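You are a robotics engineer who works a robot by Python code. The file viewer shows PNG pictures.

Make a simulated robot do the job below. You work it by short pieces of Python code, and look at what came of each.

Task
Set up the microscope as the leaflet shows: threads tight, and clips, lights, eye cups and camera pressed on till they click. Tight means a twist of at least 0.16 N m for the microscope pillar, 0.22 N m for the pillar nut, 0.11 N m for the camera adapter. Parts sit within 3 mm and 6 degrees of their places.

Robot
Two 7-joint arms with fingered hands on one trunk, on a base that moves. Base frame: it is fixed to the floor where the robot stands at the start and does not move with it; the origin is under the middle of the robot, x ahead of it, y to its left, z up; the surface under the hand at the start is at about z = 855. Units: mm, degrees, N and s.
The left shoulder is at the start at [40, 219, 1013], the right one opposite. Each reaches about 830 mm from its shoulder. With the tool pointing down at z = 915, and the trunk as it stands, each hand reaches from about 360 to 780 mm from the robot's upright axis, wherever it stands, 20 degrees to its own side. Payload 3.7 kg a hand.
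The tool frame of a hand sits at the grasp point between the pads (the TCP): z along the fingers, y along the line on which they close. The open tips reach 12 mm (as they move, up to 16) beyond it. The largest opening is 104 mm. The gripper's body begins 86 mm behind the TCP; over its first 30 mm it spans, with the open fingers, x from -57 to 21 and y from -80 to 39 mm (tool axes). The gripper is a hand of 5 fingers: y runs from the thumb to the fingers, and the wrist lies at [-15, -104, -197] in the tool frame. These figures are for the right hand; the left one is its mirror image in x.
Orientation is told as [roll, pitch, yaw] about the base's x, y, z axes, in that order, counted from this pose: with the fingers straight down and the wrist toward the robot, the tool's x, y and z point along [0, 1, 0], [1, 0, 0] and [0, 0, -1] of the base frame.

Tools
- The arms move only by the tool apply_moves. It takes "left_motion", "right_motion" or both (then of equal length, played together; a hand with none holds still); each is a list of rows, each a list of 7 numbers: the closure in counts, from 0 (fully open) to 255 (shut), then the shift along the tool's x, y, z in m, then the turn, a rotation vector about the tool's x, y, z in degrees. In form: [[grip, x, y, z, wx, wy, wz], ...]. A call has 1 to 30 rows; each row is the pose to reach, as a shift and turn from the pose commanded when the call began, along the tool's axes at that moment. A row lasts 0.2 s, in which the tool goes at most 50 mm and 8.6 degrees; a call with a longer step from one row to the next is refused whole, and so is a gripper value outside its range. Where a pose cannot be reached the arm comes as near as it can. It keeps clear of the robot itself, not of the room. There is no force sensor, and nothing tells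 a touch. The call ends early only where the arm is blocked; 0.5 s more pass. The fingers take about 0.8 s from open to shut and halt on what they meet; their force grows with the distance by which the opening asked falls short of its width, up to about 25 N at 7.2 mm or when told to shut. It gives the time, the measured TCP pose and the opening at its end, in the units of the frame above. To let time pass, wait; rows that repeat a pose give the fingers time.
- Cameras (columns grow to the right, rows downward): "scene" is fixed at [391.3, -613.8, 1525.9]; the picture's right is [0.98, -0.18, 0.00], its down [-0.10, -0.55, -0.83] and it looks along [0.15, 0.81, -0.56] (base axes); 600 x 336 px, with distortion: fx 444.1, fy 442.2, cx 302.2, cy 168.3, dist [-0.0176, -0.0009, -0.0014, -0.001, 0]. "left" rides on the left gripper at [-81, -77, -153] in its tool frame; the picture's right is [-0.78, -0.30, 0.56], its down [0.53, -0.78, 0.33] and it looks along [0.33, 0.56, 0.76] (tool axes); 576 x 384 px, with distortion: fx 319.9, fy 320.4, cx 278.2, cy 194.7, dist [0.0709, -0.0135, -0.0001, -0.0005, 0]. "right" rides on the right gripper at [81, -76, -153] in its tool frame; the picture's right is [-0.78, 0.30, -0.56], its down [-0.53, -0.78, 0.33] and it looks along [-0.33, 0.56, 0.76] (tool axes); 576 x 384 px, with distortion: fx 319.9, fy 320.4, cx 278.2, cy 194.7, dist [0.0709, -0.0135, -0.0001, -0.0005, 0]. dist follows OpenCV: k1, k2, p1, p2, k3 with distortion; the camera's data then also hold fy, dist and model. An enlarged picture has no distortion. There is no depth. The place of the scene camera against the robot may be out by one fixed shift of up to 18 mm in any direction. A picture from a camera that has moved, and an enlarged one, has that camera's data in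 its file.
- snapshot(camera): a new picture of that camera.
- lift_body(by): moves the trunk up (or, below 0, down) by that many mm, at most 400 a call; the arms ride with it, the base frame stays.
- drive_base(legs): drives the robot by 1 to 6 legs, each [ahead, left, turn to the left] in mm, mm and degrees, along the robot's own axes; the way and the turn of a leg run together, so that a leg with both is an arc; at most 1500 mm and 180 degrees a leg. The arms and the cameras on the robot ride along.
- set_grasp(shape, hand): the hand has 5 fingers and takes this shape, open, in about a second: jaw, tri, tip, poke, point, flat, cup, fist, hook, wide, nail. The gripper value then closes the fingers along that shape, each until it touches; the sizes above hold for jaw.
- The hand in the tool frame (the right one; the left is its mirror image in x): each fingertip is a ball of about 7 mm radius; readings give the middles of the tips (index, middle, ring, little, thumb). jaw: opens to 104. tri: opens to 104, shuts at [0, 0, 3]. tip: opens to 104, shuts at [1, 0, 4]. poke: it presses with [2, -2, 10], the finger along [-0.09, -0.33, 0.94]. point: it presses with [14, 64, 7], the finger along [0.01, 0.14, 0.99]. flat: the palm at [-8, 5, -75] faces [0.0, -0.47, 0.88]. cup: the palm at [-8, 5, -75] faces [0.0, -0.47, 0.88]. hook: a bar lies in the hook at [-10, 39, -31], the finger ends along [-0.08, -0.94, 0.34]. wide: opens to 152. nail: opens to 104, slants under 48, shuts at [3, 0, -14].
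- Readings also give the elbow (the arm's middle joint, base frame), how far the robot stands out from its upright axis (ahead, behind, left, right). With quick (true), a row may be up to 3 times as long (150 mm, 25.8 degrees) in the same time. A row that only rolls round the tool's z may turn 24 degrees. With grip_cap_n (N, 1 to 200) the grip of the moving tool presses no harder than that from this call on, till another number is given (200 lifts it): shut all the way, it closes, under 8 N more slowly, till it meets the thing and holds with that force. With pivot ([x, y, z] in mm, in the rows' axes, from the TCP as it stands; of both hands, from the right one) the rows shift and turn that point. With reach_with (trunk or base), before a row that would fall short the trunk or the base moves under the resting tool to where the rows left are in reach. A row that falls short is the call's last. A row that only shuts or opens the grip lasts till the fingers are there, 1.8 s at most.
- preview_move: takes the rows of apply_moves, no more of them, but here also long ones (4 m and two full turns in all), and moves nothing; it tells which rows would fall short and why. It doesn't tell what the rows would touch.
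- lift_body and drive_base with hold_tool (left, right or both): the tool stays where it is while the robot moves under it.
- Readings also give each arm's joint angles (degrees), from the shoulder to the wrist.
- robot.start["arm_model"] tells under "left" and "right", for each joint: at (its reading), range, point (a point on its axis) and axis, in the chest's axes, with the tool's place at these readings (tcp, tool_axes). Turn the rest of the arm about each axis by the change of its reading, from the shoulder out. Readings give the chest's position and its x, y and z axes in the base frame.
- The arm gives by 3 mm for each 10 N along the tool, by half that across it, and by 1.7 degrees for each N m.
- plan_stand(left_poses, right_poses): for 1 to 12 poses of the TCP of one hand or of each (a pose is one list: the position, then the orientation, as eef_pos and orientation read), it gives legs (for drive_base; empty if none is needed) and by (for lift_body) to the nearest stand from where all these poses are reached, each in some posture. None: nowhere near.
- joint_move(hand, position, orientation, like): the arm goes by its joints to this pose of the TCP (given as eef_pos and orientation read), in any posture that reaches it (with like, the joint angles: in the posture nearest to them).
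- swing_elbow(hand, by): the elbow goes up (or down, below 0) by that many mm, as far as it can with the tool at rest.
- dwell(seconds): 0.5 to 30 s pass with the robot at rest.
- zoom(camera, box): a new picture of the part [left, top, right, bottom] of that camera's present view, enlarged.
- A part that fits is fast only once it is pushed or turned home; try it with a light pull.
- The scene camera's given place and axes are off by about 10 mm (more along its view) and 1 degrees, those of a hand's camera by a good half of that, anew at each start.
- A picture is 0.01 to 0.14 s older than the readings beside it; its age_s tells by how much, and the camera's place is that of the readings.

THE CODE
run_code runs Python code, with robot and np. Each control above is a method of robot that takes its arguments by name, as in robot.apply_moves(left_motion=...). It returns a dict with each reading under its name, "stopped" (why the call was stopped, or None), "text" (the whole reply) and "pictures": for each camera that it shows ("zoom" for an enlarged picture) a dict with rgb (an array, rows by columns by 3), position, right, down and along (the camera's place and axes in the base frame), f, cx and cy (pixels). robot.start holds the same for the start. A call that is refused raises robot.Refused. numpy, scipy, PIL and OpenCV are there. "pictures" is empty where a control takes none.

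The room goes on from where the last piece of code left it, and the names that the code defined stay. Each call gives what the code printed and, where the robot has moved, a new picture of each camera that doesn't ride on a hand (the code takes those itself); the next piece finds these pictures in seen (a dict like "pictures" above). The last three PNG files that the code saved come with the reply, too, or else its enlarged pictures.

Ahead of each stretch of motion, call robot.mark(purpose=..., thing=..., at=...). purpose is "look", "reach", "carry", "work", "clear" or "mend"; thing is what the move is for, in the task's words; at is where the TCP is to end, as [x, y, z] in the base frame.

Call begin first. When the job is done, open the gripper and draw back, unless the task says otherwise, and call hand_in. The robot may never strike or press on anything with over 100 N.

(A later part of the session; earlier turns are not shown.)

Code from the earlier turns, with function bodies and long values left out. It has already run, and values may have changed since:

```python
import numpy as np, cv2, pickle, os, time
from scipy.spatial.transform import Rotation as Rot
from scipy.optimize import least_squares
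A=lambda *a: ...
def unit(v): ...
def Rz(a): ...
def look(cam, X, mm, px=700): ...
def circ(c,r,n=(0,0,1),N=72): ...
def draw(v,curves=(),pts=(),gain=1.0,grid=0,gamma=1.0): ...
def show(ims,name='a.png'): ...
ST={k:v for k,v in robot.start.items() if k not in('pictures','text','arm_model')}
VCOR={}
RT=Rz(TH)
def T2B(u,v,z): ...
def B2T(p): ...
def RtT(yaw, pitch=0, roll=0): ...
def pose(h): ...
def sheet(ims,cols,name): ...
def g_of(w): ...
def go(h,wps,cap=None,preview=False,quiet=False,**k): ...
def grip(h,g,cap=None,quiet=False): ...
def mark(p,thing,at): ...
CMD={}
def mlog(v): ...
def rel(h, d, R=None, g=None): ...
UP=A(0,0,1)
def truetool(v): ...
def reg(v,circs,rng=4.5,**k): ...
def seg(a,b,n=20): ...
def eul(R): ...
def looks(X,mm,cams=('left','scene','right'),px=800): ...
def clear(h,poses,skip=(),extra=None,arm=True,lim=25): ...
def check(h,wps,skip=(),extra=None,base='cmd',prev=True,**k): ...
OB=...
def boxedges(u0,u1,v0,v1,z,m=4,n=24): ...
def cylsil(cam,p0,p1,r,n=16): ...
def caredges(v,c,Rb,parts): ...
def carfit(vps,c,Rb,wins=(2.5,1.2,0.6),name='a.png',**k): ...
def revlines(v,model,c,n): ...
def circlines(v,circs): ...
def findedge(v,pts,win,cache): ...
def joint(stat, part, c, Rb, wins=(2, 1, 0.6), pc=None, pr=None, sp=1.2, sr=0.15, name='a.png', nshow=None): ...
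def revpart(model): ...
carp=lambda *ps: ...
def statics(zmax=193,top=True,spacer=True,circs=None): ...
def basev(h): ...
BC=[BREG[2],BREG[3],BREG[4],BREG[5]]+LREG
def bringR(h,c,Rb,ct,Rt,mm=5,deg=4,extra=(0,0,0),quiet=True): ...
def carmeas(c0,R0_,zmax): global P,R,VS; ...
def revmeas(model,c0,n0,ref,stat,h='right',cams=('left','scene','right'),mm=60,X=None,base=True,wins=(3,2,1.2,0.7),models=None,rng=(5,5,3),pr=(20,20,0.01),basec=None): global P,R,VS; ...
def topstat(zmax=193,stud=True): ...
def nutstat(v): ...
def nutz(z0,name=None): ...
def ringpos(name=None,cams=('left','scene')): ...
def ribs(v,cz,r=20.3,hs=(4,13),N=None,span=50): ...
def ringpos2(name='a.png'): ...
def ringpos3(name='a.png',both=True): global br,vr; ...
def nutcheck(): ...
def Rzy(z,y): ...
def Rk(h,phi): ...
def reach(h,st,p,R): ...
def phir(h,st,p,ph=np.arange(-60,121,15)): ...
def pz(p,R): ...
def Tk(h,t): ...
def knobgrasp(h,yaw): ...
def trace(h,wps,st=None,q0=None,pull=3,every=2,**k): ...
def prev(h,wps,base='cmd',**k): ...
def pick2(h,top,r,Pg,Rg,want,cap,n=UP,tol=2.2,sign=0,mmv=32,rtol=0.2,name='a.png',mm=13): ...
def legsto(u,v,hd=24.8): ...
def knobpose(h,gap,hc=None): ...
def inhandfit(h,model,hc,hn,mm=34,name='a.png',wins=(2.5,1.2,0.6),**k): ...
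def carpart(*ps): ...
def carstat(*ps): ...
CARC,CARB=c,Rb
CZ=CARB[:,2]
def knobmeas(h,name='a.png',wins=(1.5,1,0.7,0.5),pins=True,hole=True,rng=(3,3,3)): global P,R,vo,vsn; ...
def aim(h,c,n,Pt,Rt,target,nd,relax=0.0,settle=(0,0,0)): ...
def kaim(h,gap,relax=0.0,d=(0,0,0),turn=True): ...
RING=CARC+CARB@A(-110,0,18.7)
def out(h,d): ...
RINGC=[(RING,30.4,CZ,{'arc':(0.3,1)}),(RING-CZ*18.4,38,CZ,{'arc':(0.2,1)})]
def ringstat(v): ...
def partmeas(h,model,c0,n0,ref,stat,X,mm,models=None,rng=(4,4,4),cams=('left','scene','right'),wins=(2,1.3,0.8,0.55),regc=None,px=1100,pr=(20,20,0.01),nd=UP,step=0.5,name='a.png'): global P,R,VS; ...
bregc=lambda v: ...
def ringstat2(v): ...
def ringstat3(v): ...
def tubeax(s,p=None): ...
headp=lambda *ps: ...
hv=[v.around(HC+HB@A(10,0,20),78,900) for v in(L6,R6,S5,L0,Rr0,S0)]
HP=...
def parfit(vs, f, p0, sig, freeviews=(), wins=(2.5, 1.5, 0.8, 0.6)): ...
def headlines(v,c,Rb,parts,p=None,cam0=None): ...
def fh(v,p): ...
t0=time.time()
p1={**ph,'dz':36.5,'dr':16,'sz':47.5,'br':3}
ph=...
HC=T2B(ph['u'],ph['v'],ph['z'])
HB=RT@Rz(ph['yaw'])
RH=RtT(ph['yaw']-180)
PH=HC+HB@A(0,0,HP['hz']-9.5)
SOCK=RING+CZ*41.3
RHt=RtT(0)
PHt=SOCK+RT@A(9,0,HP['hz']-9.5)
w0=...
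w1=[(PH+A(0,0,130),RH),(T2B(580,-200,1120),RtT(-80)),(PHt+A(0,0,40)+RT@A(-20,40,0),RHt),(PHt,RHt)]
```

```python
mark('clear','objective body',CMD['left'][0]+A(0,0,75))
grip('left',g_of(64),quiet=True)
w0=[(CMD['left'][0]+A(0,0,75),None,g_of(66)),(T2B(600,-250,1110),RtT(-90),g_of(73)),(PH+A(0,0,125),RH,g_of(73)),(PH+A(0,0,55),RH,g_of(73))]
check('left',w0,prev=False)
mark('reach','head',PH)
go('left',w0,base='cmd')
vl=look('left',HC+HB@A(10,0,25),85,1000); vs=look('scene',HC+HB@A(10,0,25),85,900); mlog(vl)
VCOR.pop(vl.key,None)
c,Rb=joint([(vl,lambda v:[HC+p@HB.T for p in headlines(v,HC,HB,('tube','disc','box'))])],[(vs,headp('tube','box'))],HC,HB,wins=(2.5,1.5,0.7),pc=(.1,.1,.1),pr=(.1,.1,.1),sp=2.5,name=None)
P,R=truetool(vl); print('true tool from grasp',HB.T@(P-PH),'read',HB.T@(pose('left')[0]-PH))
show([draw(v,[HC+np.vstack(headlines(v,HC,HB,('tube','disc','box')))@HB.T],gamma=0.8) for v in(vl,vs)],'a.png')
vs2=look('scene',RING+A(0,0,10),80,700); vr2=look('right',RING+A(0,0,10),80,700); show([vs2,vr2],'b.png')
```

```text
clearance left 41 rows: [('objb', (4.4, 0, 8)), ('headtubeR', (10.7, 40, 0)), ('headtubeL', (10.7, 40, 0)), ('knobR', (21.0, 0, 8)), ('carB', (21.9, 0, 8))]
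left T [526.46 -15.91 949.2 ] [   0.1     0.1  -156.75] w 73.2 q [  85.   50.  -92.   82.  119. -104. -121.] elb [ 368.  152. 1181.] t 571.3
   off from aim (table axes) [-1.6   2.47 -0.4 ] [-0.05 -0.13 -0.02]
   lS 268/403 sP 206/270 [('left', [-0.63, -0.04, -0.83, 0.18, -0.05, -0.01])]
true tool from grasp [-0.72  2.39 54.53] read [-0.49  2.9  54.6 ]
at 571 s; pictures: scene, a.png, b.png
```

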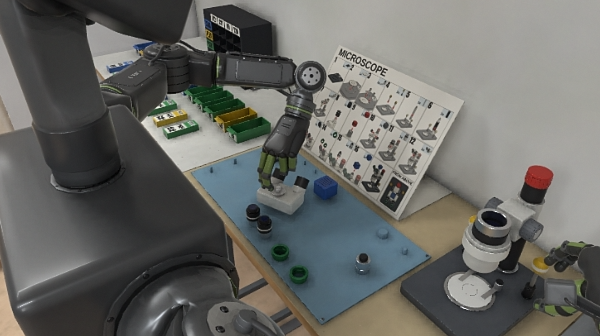

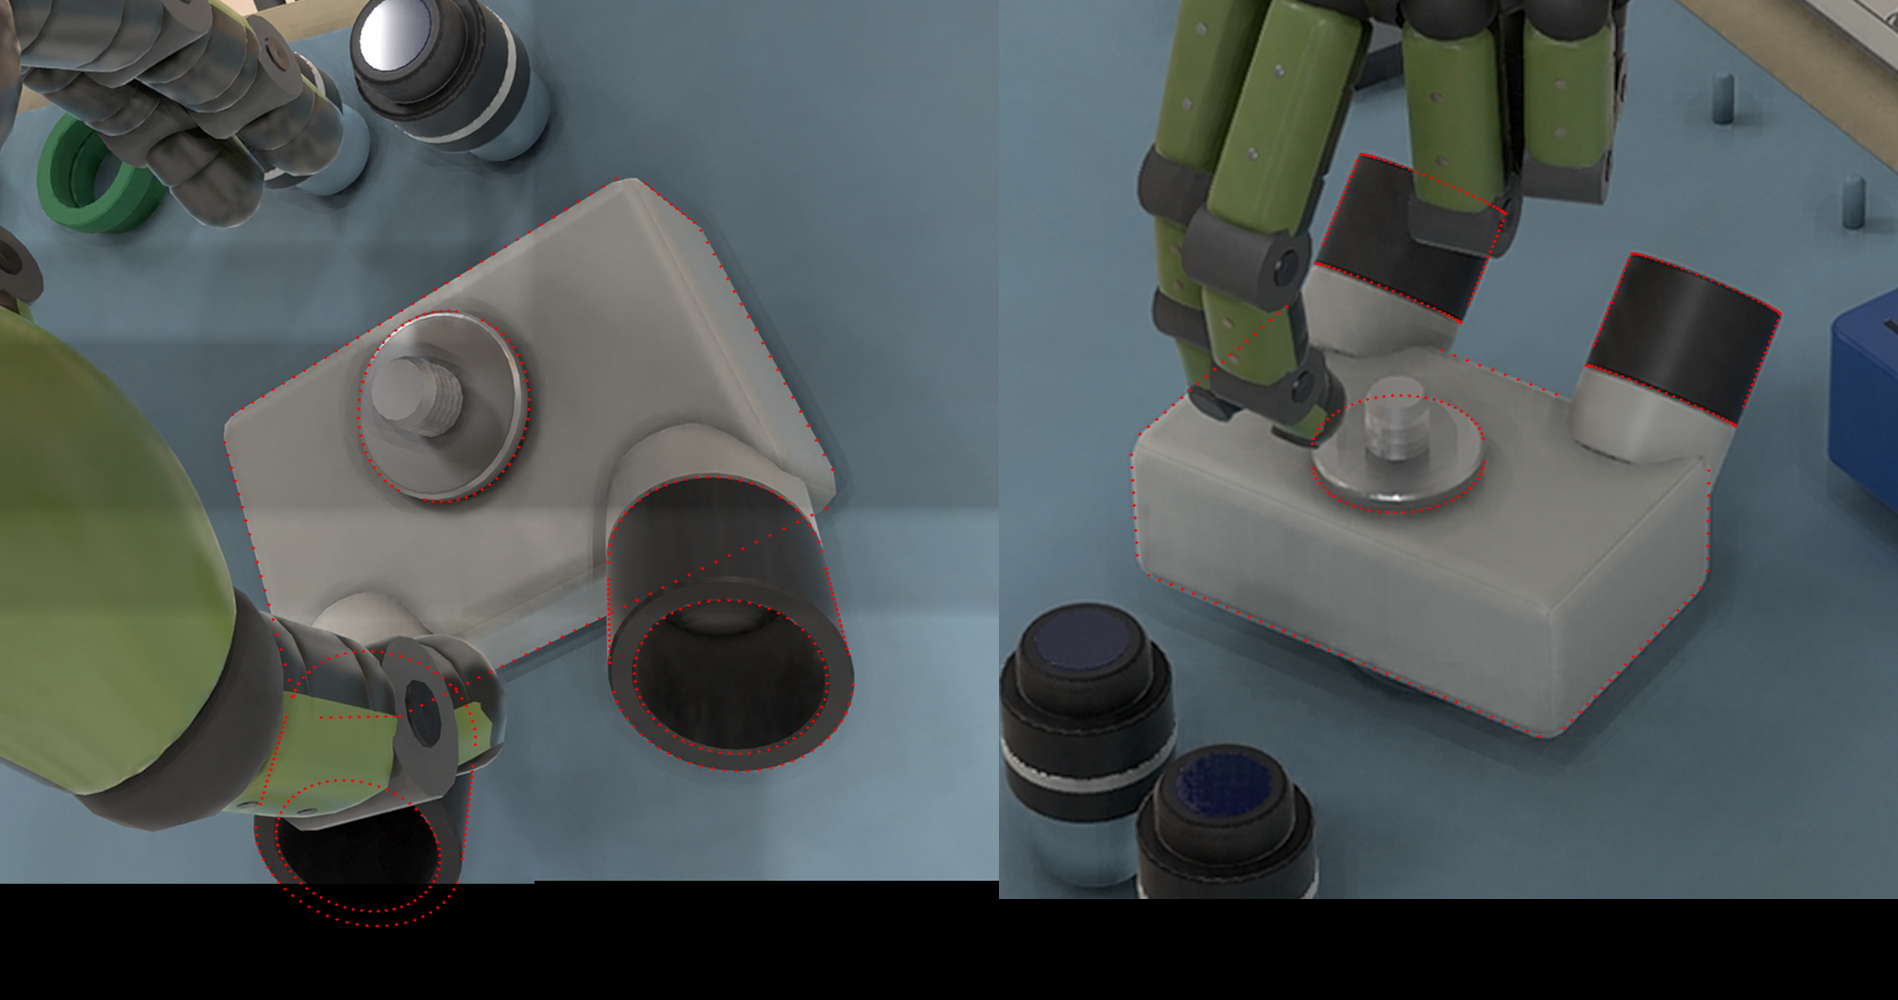

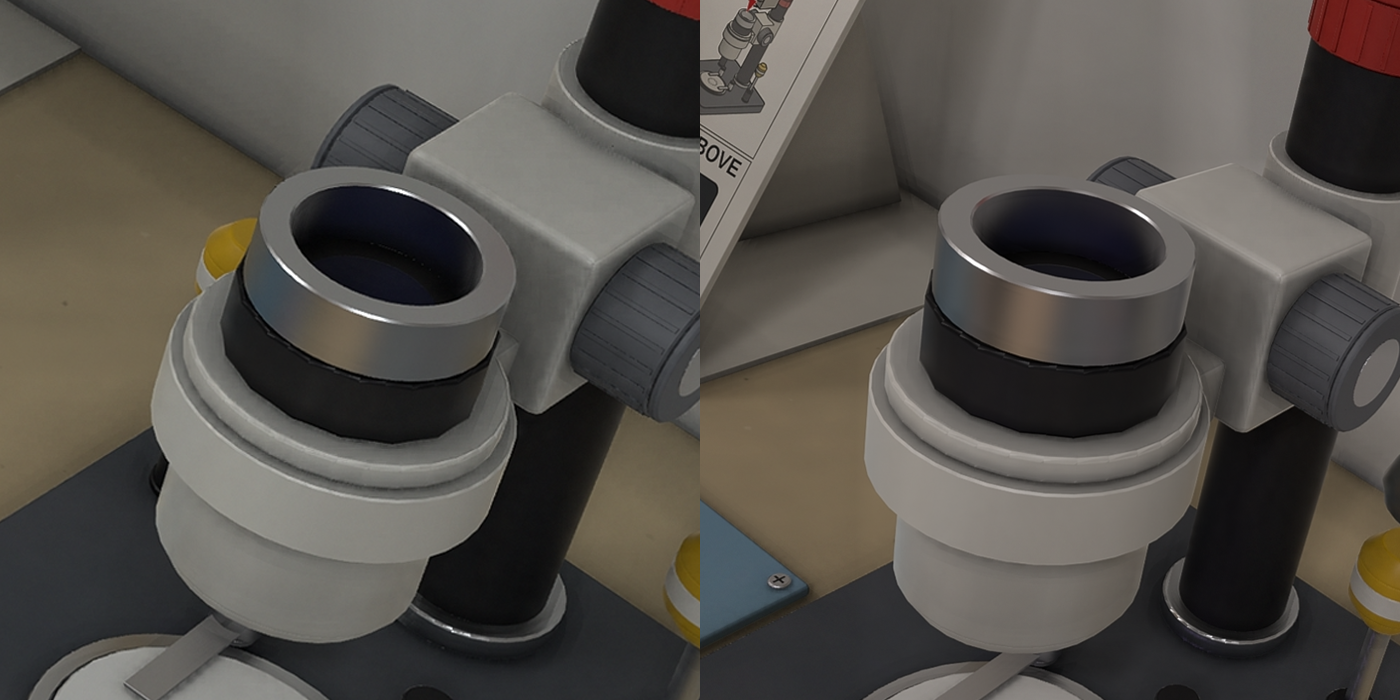

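```python
go('left',[(PH+HB@A(0.3,-0.6,0.3),RH)],base='cmd',mm=14)
vl=look('left',HC+HB@A(10,0,25),85,1000); mlog(vl)
c,Rb=joint([(vl,lambda v:[HC+p@HB.T for p in headlines(v,HC,HB,('tubeL','disc','box'))])],[(vs,headp('tube','box'))],HC,HB,wins=(2.5,1.5,0.7),pc=(.1,.1,.1),pr=(.1,.1,.1),sp=2.5,name=None)
P,R=truetool(vl); print('true tool from grasp',HB.T@(P-PH),'read',HB.T@(pose('left')[0]-PH))
show([draw(vl,[HC+np.vstack(headlines(vl,HC,HB,('tube','disc','box')))@HB.T],gamma=0.8),look('scene',HC+HB@A(10,0,25),85,900)],'a.png')
BODYS=[('c',100,20.0,'all'),('c',99.6,26.7,'far'),('l',86,97,26.8),('l',6,34,29.6),('c',3.8,29.4,'near')]
cb,nb=partmeas('right',BODYS,RING-A(0,0,59),UP,RING,ringstat3,RING+A(0,0,-10),110,cams=('scene','right'),regc=lambda v:[RINGC[1],BC[7]],px=1300,rng=(2,2,2),name='b.png'); SOCK=cb+nb*100; print(B2T(SOCK))
```

```text
left T [529.72 -17.43 894.3 ] [   0.      0.1  -156.75] w 73.2 q [  79.   48.  -93.   79.  115. -100. -125.] elb [ 377.  145. 1155.] t 573.0
   off from aim (table axes) [ 1.16  1.39 -0.6 ] [ 0.04 -0.09 -0.02]
   lS 196/294 sP 206/270 [('left', [-0.27, 0.32, 1.36, 0.14, 0.04, 0.08])]
true tool from grasp [ 0.87 -0.05 -0.82] read [ 1.91  0.22 -0.3 ]
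   rS 164/209 sP 93/167 rP 117/161 [('right', [-1.42, -2.49, 2.53, -0.18, 0.01, 0.08])]
part [ -0.76  -0.66 -56.96] tilt [-0.19  0.01] in hand [ 31.18  45.26 164.27] [ 0.39  0.42 -0.82] give [1.1  1.95 0.81] [ 0.49 -0.7   0.8 ]
[ 670.12 -442.61 1052.13]
at 573 s; pictures: scene, a.png, b.png
```

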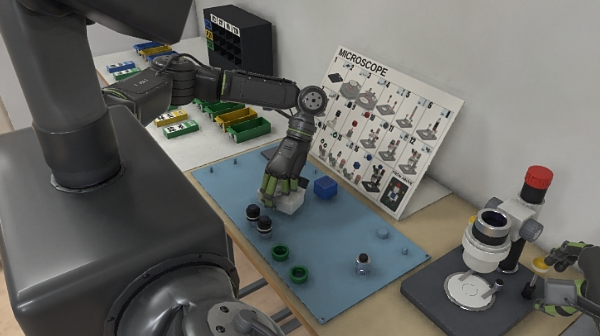

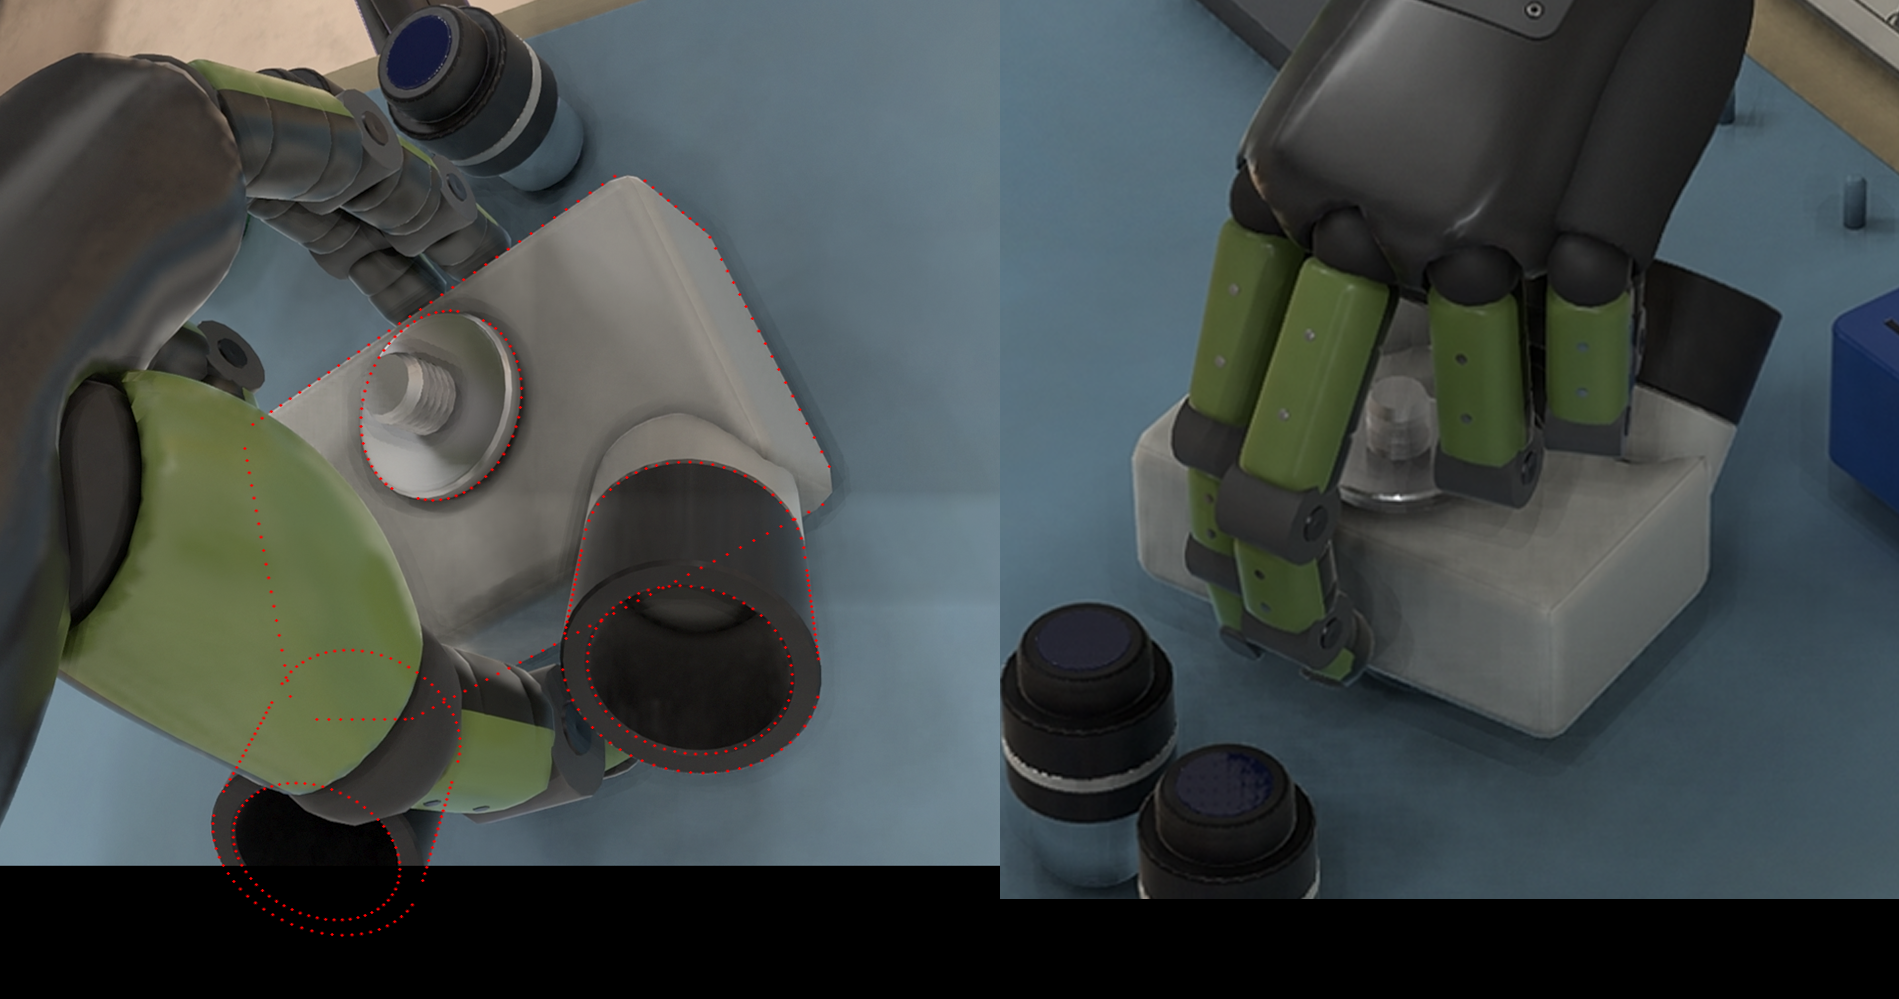

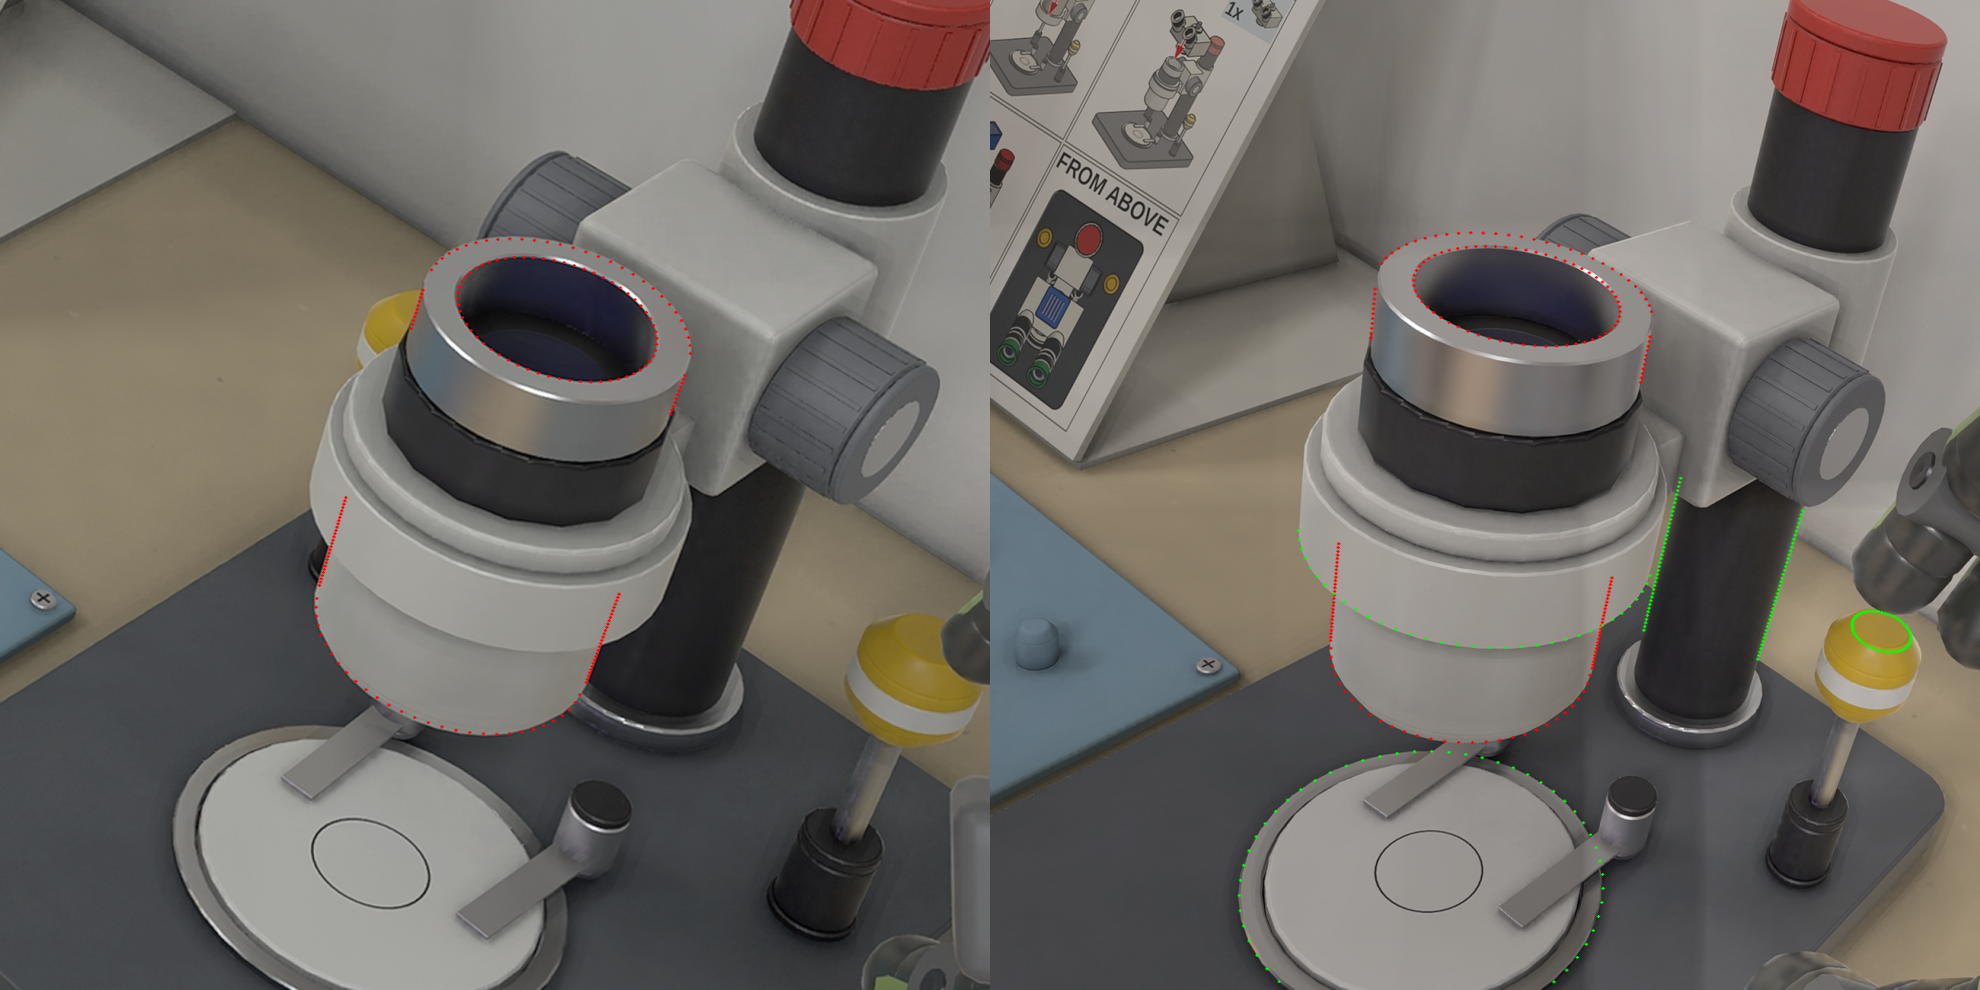

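```python
grip('left',255,cap=22)
for k in [k for k in OB if k.startswith('head')]: OB.pop(k)
mark('carry','head',PHt)
go('left',[rel('left',(0,0,45))],base='cmd',mm=25)
Pm,Rm=pose('left'); c0=HC+A(0,0,45)
vl=look('left',c0+HB@A(10,0,25),85,1000); mlog(vl); vs=look('scene',c0+HB@A(10,0,15),85,1000)
c,Rb=joint([],[(vl,headp('tubeL','disc','box')),(vs,headp('box','tubeR'))],c0,HB,wins=(3,2,1.2,0.7),sp=1.0)
P,R=truetool(vl); hcH,hRH=R.T@(c-P),R.T@Rb; print(B2T(c-HC),eul(Rb),hcH,ST['left_fingertips'])
```

```text
left T [529.85 -17.15 894.  ] [   0.1     0.1  -156.75] w 52.9 q [  79.   48.  -93.   79.  115.  -99. -125.] elb [ 377.  145. 1155.] t 574.3
   tips [[-8.2, 34.1, 3.8], [8.9, 34.0, 3.8], [25.3, -6.8, -58.8], [36.0, -7.9, -65.0], [-0.2, -34.1, 2.6]]
left T [531.05 -16.94 941.3 ] [   0.1     0.1  -156.75] w 48.2 q [  85.   49.  -94.   82.  119. -103. -122.] elb [ 375.  153. 1180.] t 575.2
   off from aim (table axes) [2.48 1.88 1.4 ] [-0.05 -0.13 -0.02]
   lP 210/294 sP 114/161 [('left', [-1.09, 0.58, 0.71, 0.03, -0.05, 0.02])]
[ 2.26  0.27 48.4 ] [-0.86 -0.46 24.25] [ 0.02 -1.1  23.35] [[-8.9, 33.3, 4.2], [9.0, 32.8, 3.1], [24.4, -6.6, -64.7], [35.4, -6.8, -69.5], [-0.2, -34.1, 2.6]]
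at 575 s; pictures: scene, a.png
```

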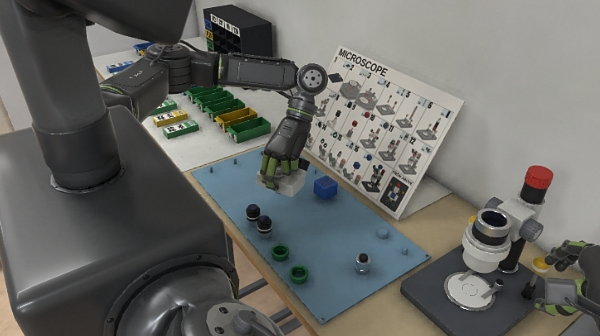

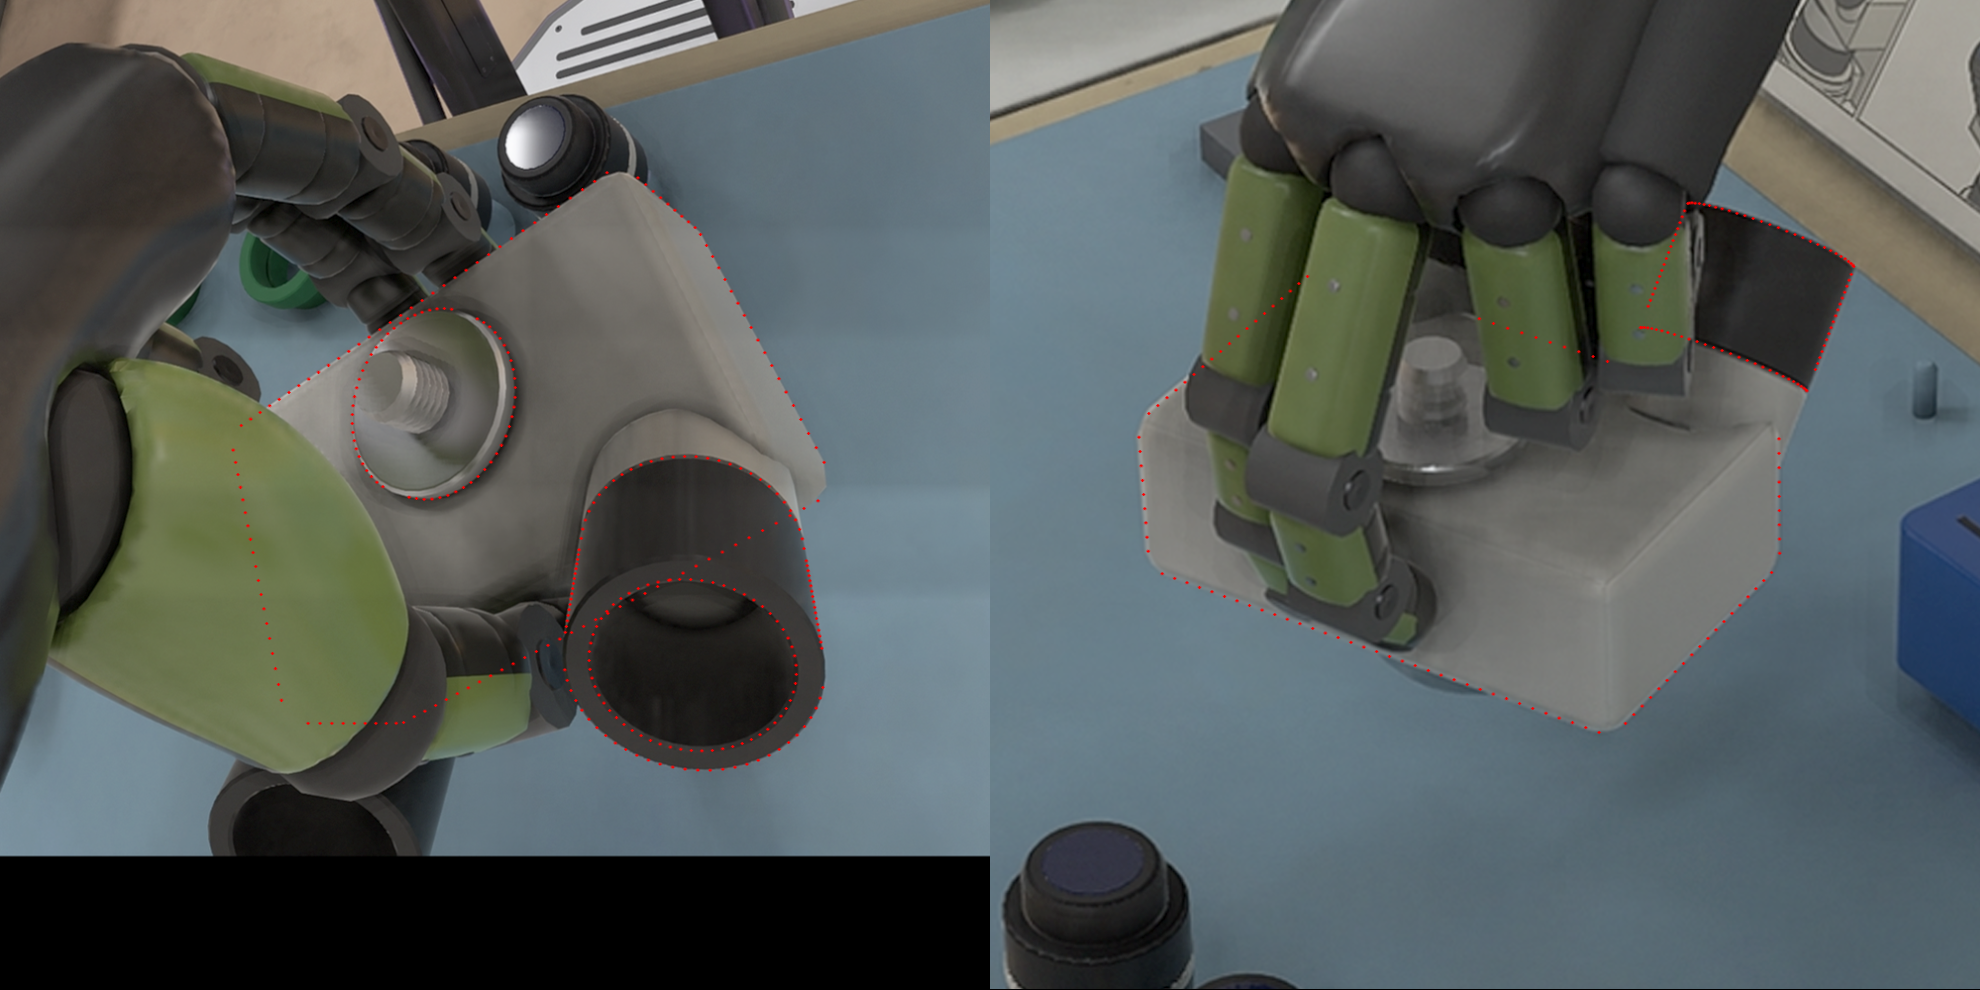

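```python
SOCK=RING+CZ*41.6
HBt=RT@Rz(179.85); RHt=HBt@hRH.T
def headtool(dz): return SOCK+HBt@A(-HP['px'],0,0)+A(0,0,dz)-RHt@hcH
exH=[(x,y,10,22) for x in(-28,0,28) for y in(-10,10)]+[(0,-9,24,20)]+[(x,-48,-22,18) for x in(-31,31)]
w1=[(PH+A(0,0,150),RH),(T2B(580,-200,1120),RtT(-80)),(headtool(48)+RT@A(-25,55,0),RtT(-8)),(headtool(31),RHt)]
check('left',w1,extra=exH)
go('left',w1,base='cmd',mm=38,deg=7)
Pm,Rm=pose('left'); c0=Pm+Rm@hcH; Rb0=Rm@hRH
VS=looks(SOCK+A(0,0,25),100,px=1000)
dr=lambda v,c,Rb:draw(v,[c+np.vstack(headlines(v,c,Rb,('tube','disc','box','spig')))@Rb.T,circ(SOCK,20),circ(SOCK,26.8)],gamma=0.8)
show([dr(v,c0,Rb0) for v in VS[:2]],'a.png'); show([dr(VS[2],c0,Rb0)],'b.png')
```

```text
clearance left 39 rows: [('objb', (11.0, 38, 'held'))]
  25 every row is in reach
left T [ 684.35 -440.48 1104.1 ] [-0.5  -0.5  -1.15] w 47.3 q [ 111.  -12. -103.   57.   81.  -73.   71.] elb [ 436. -158. 1302.] t 581.7
   off from aim (table axes) [ 3.12  1.22 -0.95] [ 0.21 -0.16 -0.02]
at 582 s; pictures: scene, a.png, b.png
```

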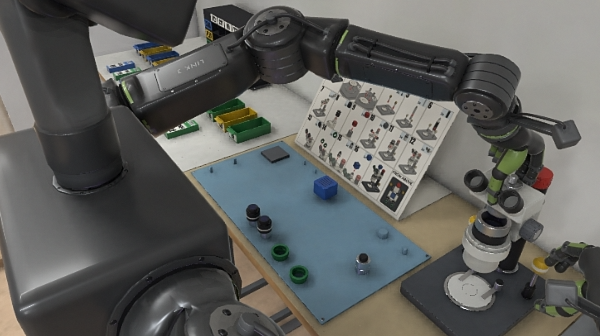

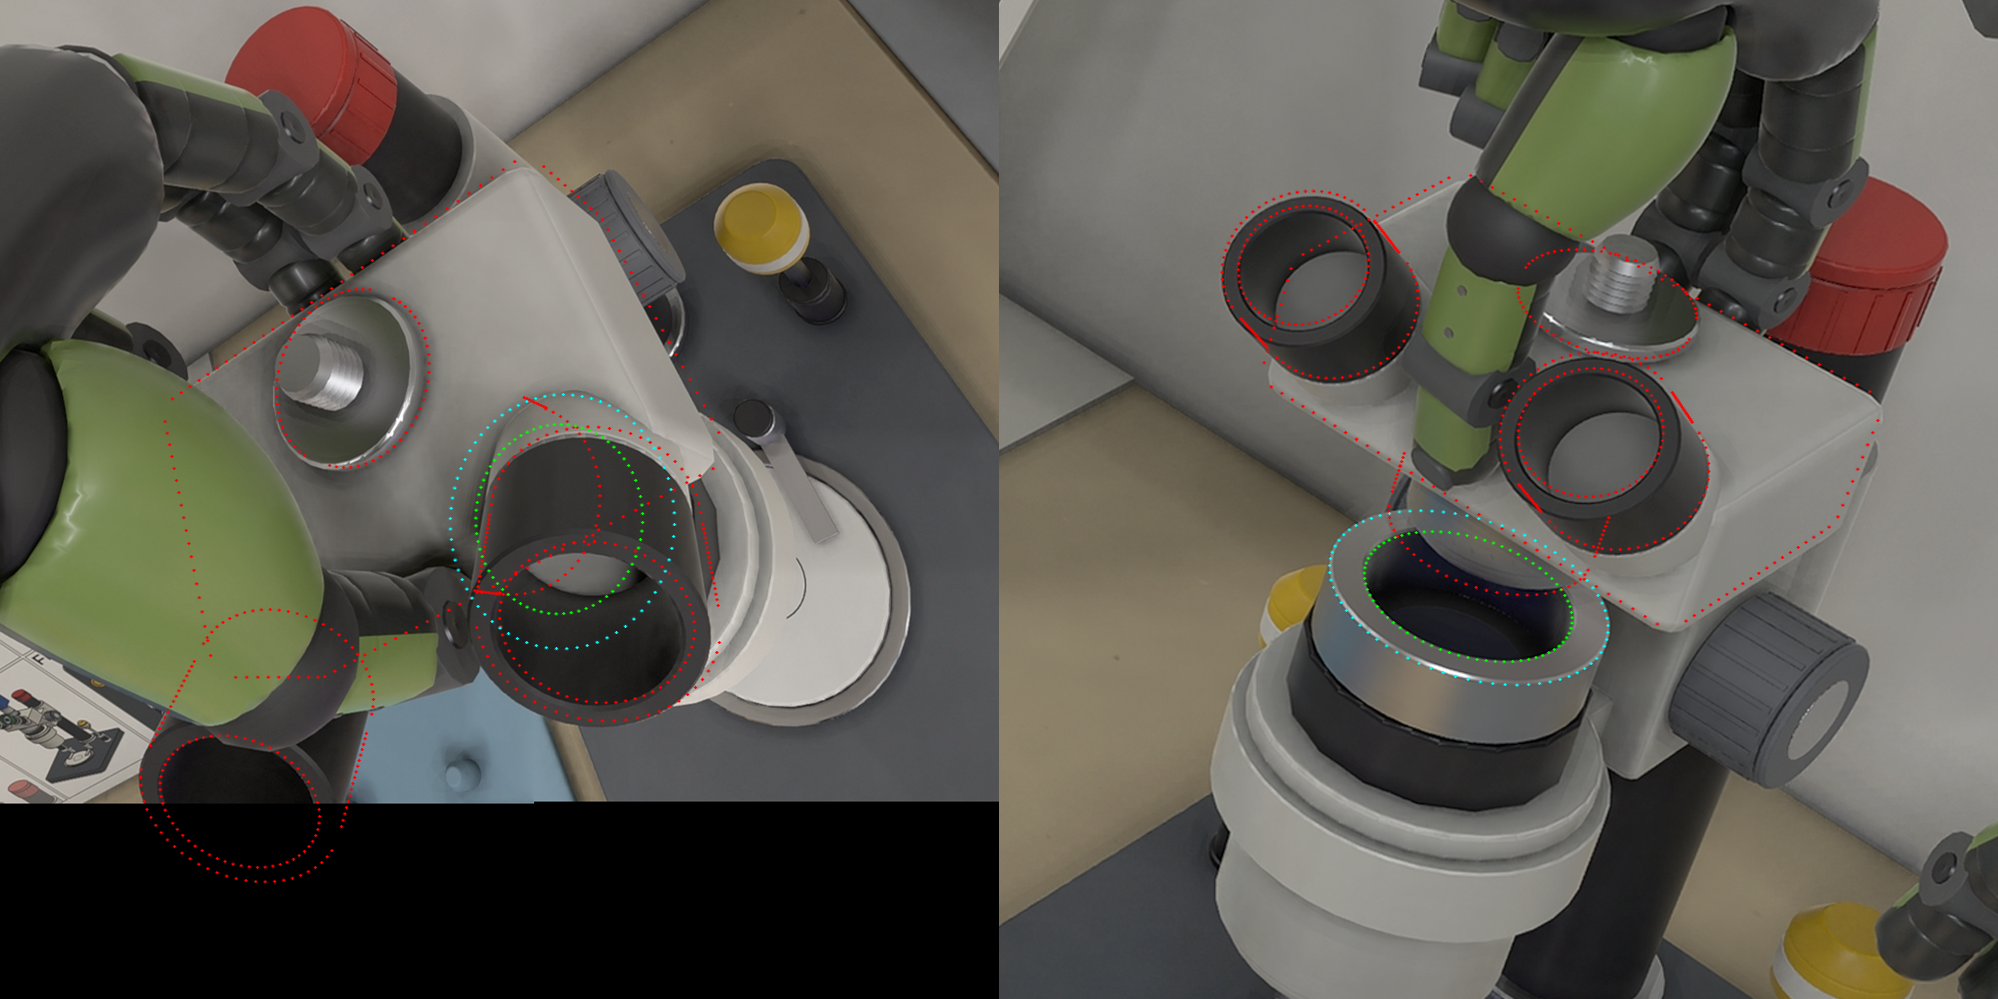

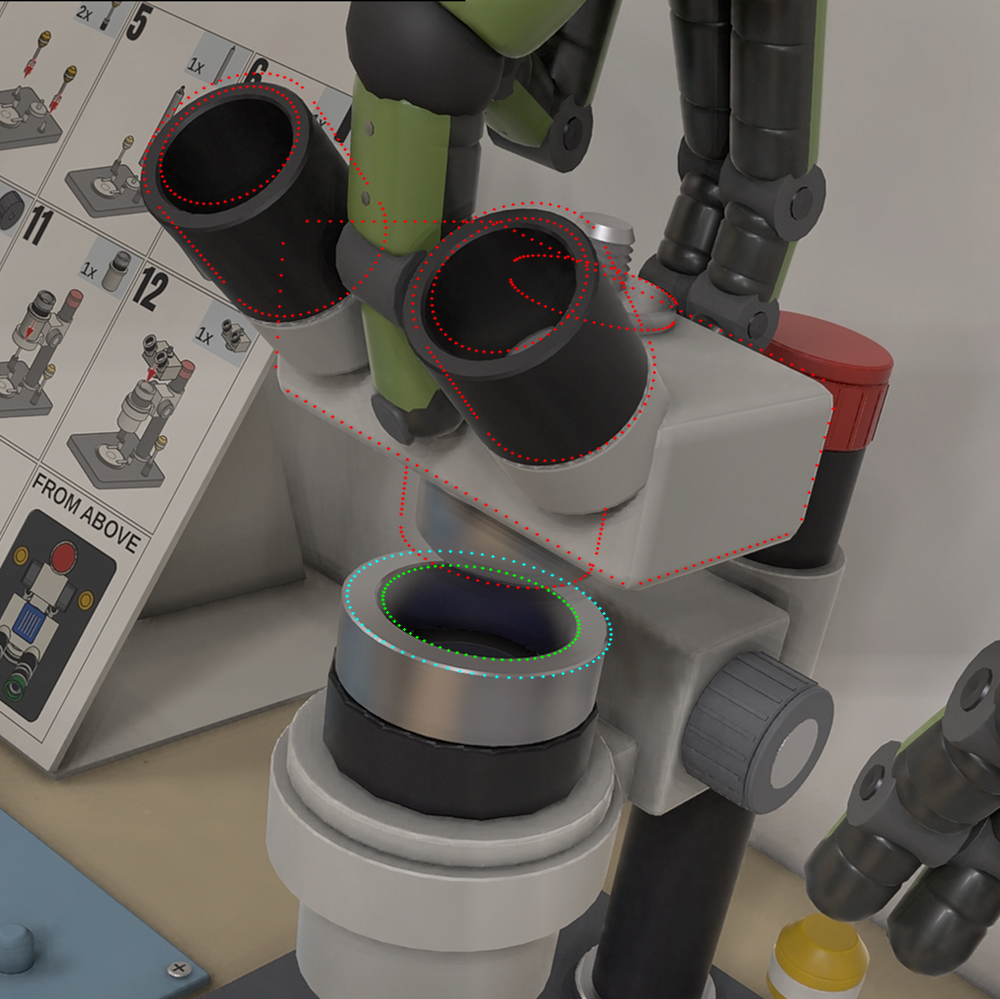

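```python
def mstat(v):
    if v.cam=='right': return circlines(v,[RINGC[1],BC[7],BC[0][:3]+({'arc':(-0.2,1)},)])+revlines(v,[('l',-95,-35,18.8)],CARC,CZ)+revlines(v,[('l',-14,-3,26.8)],SOCK,CZ)
    return circlines(v,[BC[7],BC[0][:3]+({'arc':(0.1,1)},),BC[2],(CARC+CZ*(1100.3-988.6),17.5,CZ,{'arc':(-1,0)})][:3])
def headmeas(name='a.png',c0=None,Rb0=None,lp=('tubeL','disc','box'),wins=(2.5,1.5,0.9,0.6)):
    global P,R,VS,BS
    Pm,Rm=pose('left'); c0=Pm+Rm@hcH if c0 is None else c0; Rb0=Rm@hRH if Rb0 is None else Rb0
    VS=looks(c0+A(0,0,15),85,px=1100); BS=[look('left',T2B(715,-470,890),110,1100),look('right',T2B(710,-460,960),130,1300)]
    if BS[0].key not in VCOR: reg(BS[0],[BC[7],BC[0][:3]+({'arc':(0.1,1)},),BC[2]],verbose=False)
    if BS[1].key not in VCOR: reg(BS[1],[RINGC[1],BC[7]],verbose=False)
    c,Rb=joint([(b,mstat) for b in BS],[(VS[0],headp(*lp)),(VS[1],headp('tube','box')),(VS[2],headp('tube','box'))],c0,Rb0,wins=wins,sp=2.0,name=name)
    P,R=truetool(VS[0]); sp=c+Rb@A(HP['px'],0,-16)
    print('spigot from socket',B2T(sp-SOCK),'turn',Rot.from_matrix(RT.T@Rb@HBt.T@RT).as_rotvec(degrees=True),'in hand',R.T@(c-P),'give',B2T(P-CMD['left'][0]),B2T(pose('left')[0]-CMD['left'][0])); return c,Rb
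c,Rb=headmeas()
show([draw(b,[np.vstack(mstat(b))],gamma=0.8) for b in BS],'c.png')
va=look('right',SOCK+A(0,0,12),34,950); vb=look('scene',SOCK+A(0,0,12),34,950)
HP['px']=6
show([draw(v,[c+np.vstack(headlines(v,c,Rb,('spig',)))@Rb.T,circ(SOCK,20),circ(SOCK,26.8)],gamma=0.8,gain=1.3) for v in(va,vb)],'b.png')
```

```text
lS 94/127 rS 149/221 lP 208/291 sP 317/423 rP 247/381 [('left', [1.43, -0.8, -0.81, 0.13, 0.11, 0.05]), ('right', [0.85, -0.81, 1.52, -0.08, -0.07, 0.02])]
spigot from socket [ 3.81  0.46 12.93] turn [-0.15 -0.57 -0.8 ] in hand [ 0.11 -0.99 24.02] give [ 3.45  0.2  -1.31] [ 3.12  1.22 -0.95]
at 582 s; pictures: a.png, b.png
```

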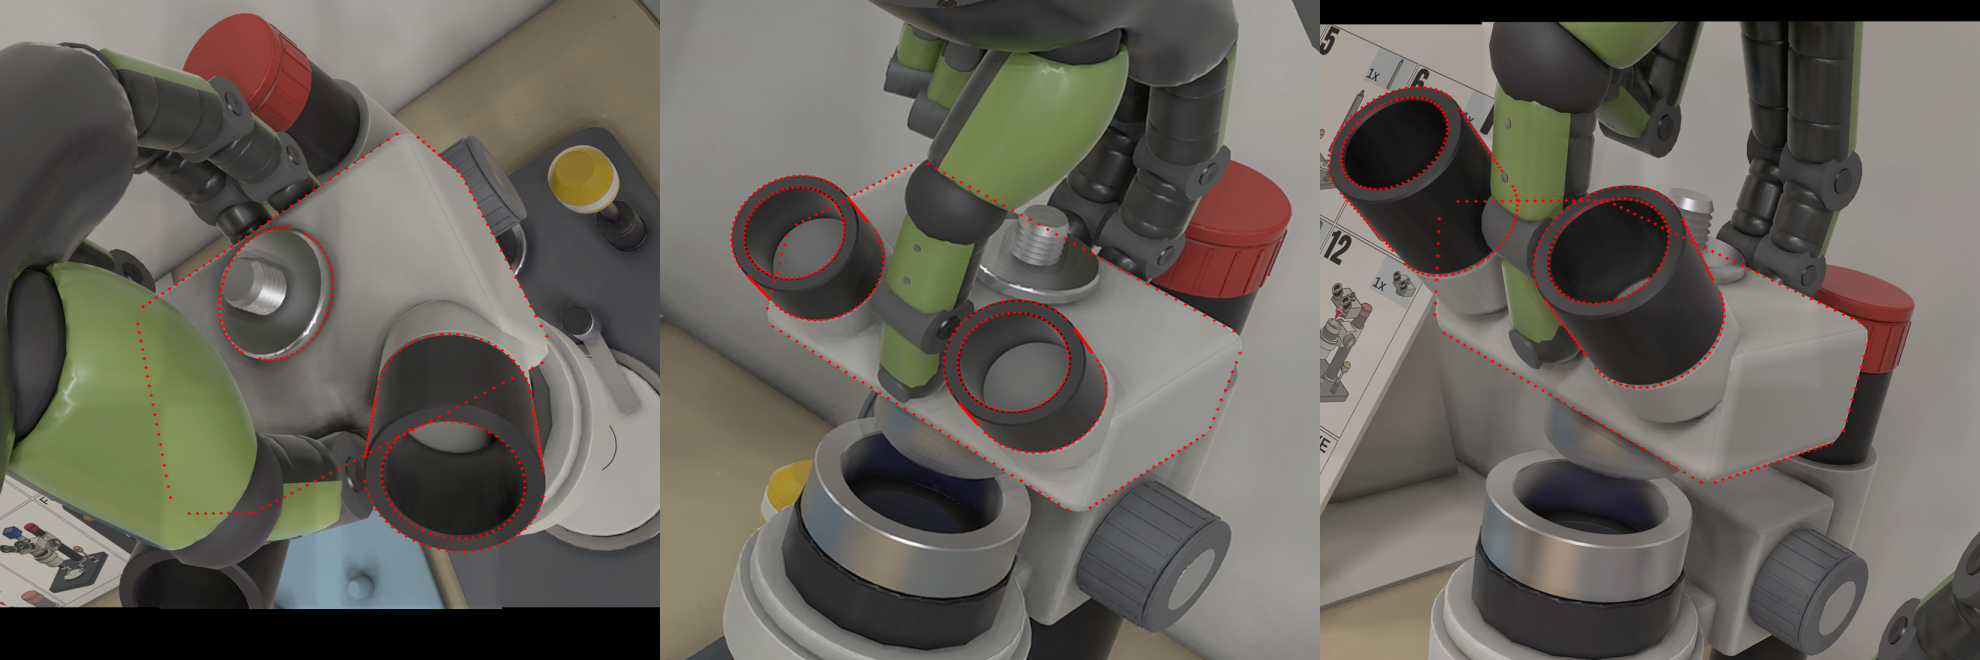

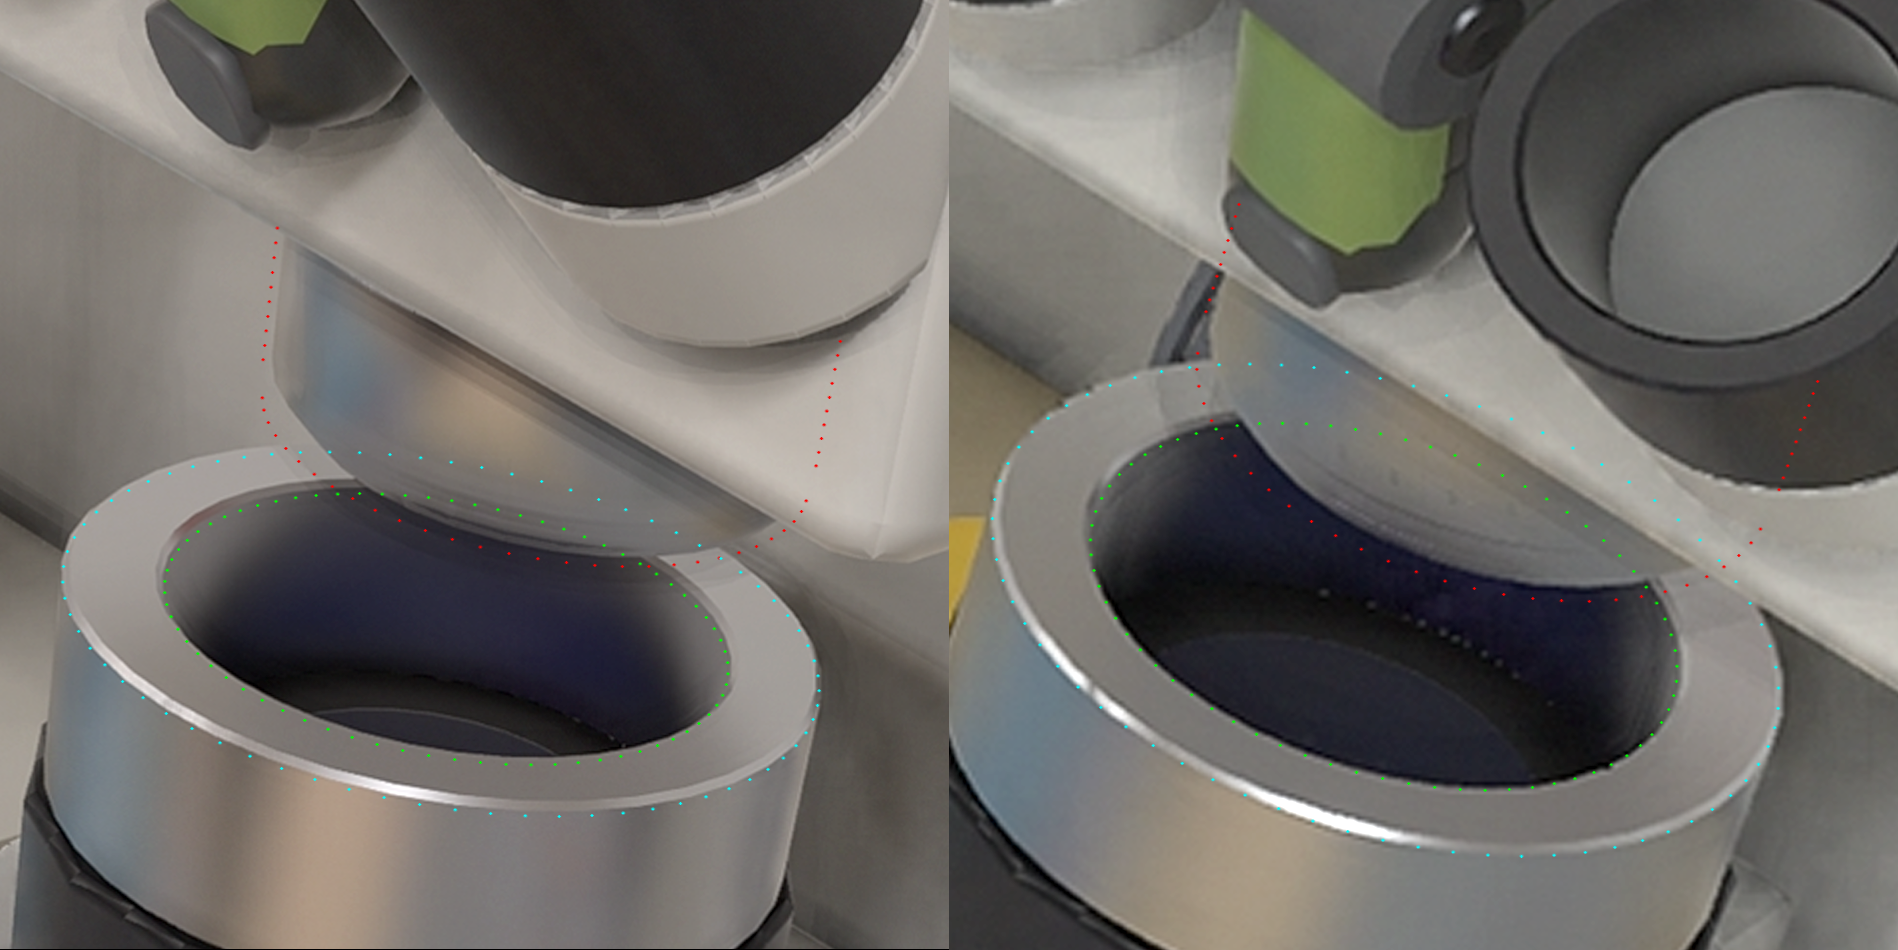

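```python
HP['px']=5.0; HP['pz']=-13; HP['pr']=19.5; SOCK=SOCK+A(0,0,0.3)
def haim(c,Rb,dz,relax=0.0,settle=(1.2,0.5,0.5),turn=True):
    Q=HBt@Rb.T if turn else np.eye(3); sp=c+Rb@A(HP['px'],0,-16); Pd=SOCK+A(0,0,dz)+Q@(P-sp); Pc,Rc=CMD['left']
    return (Pc+(Pd-P)+relax*(pose('left')[0]-Pc-RT@A(settle)),Q@Rc)
hcH,hRH=R.T@(c-P),R.T@Rb
go('left',[haim(c,Rb,4,0.6)],base='cmd',mm=5,deg=3)
c,Rb=headmeas()
va=look('right',SOCK+A(0,0,6),34,950); vb=look('scene',SOCK+A(0,0,6),34,950)
show([draw(v,[c+np.vstack(headlines(v,c,Rb,('spig',)))@Rb.T,circ(SOCK,20),circ(SOCK,26.8)],gamma=0.8,gain=1.3) for v in(va,vb)],'b.png')
```

```text
left T [ 675.94 -441.76 1096.2 ] [-0.5   0.2  -0.65] w 47.5 q [107. -11. -97.  59.  75. -77.  72.] elb [ 444. -154. 1288.] t 583.0
   off from aim (table axes) [ 0.96 -0.08  0.75] [ 0.07 -0.03 -0.32]
   lS 91/127 rS 149/221 lP 208/295 sP 320/415 rP 262/387 [('left', [0.55, -1.57, -0.01, 0.06, -0.02, -0.01]), ('right', [0.79, -0.7, 1.81, -0.11, -0.06, 0.08])]
spigot from socket [0.39 0.02 4.03] turn [-0.2   0.51 -0.44] in hand [-0.14 -0.93 24.1 ] give [ 2.88  0.12 -0.37] [ 0.96 -0.08  0.75]
at 583 s; pictures: scene, a.png, b.png
```

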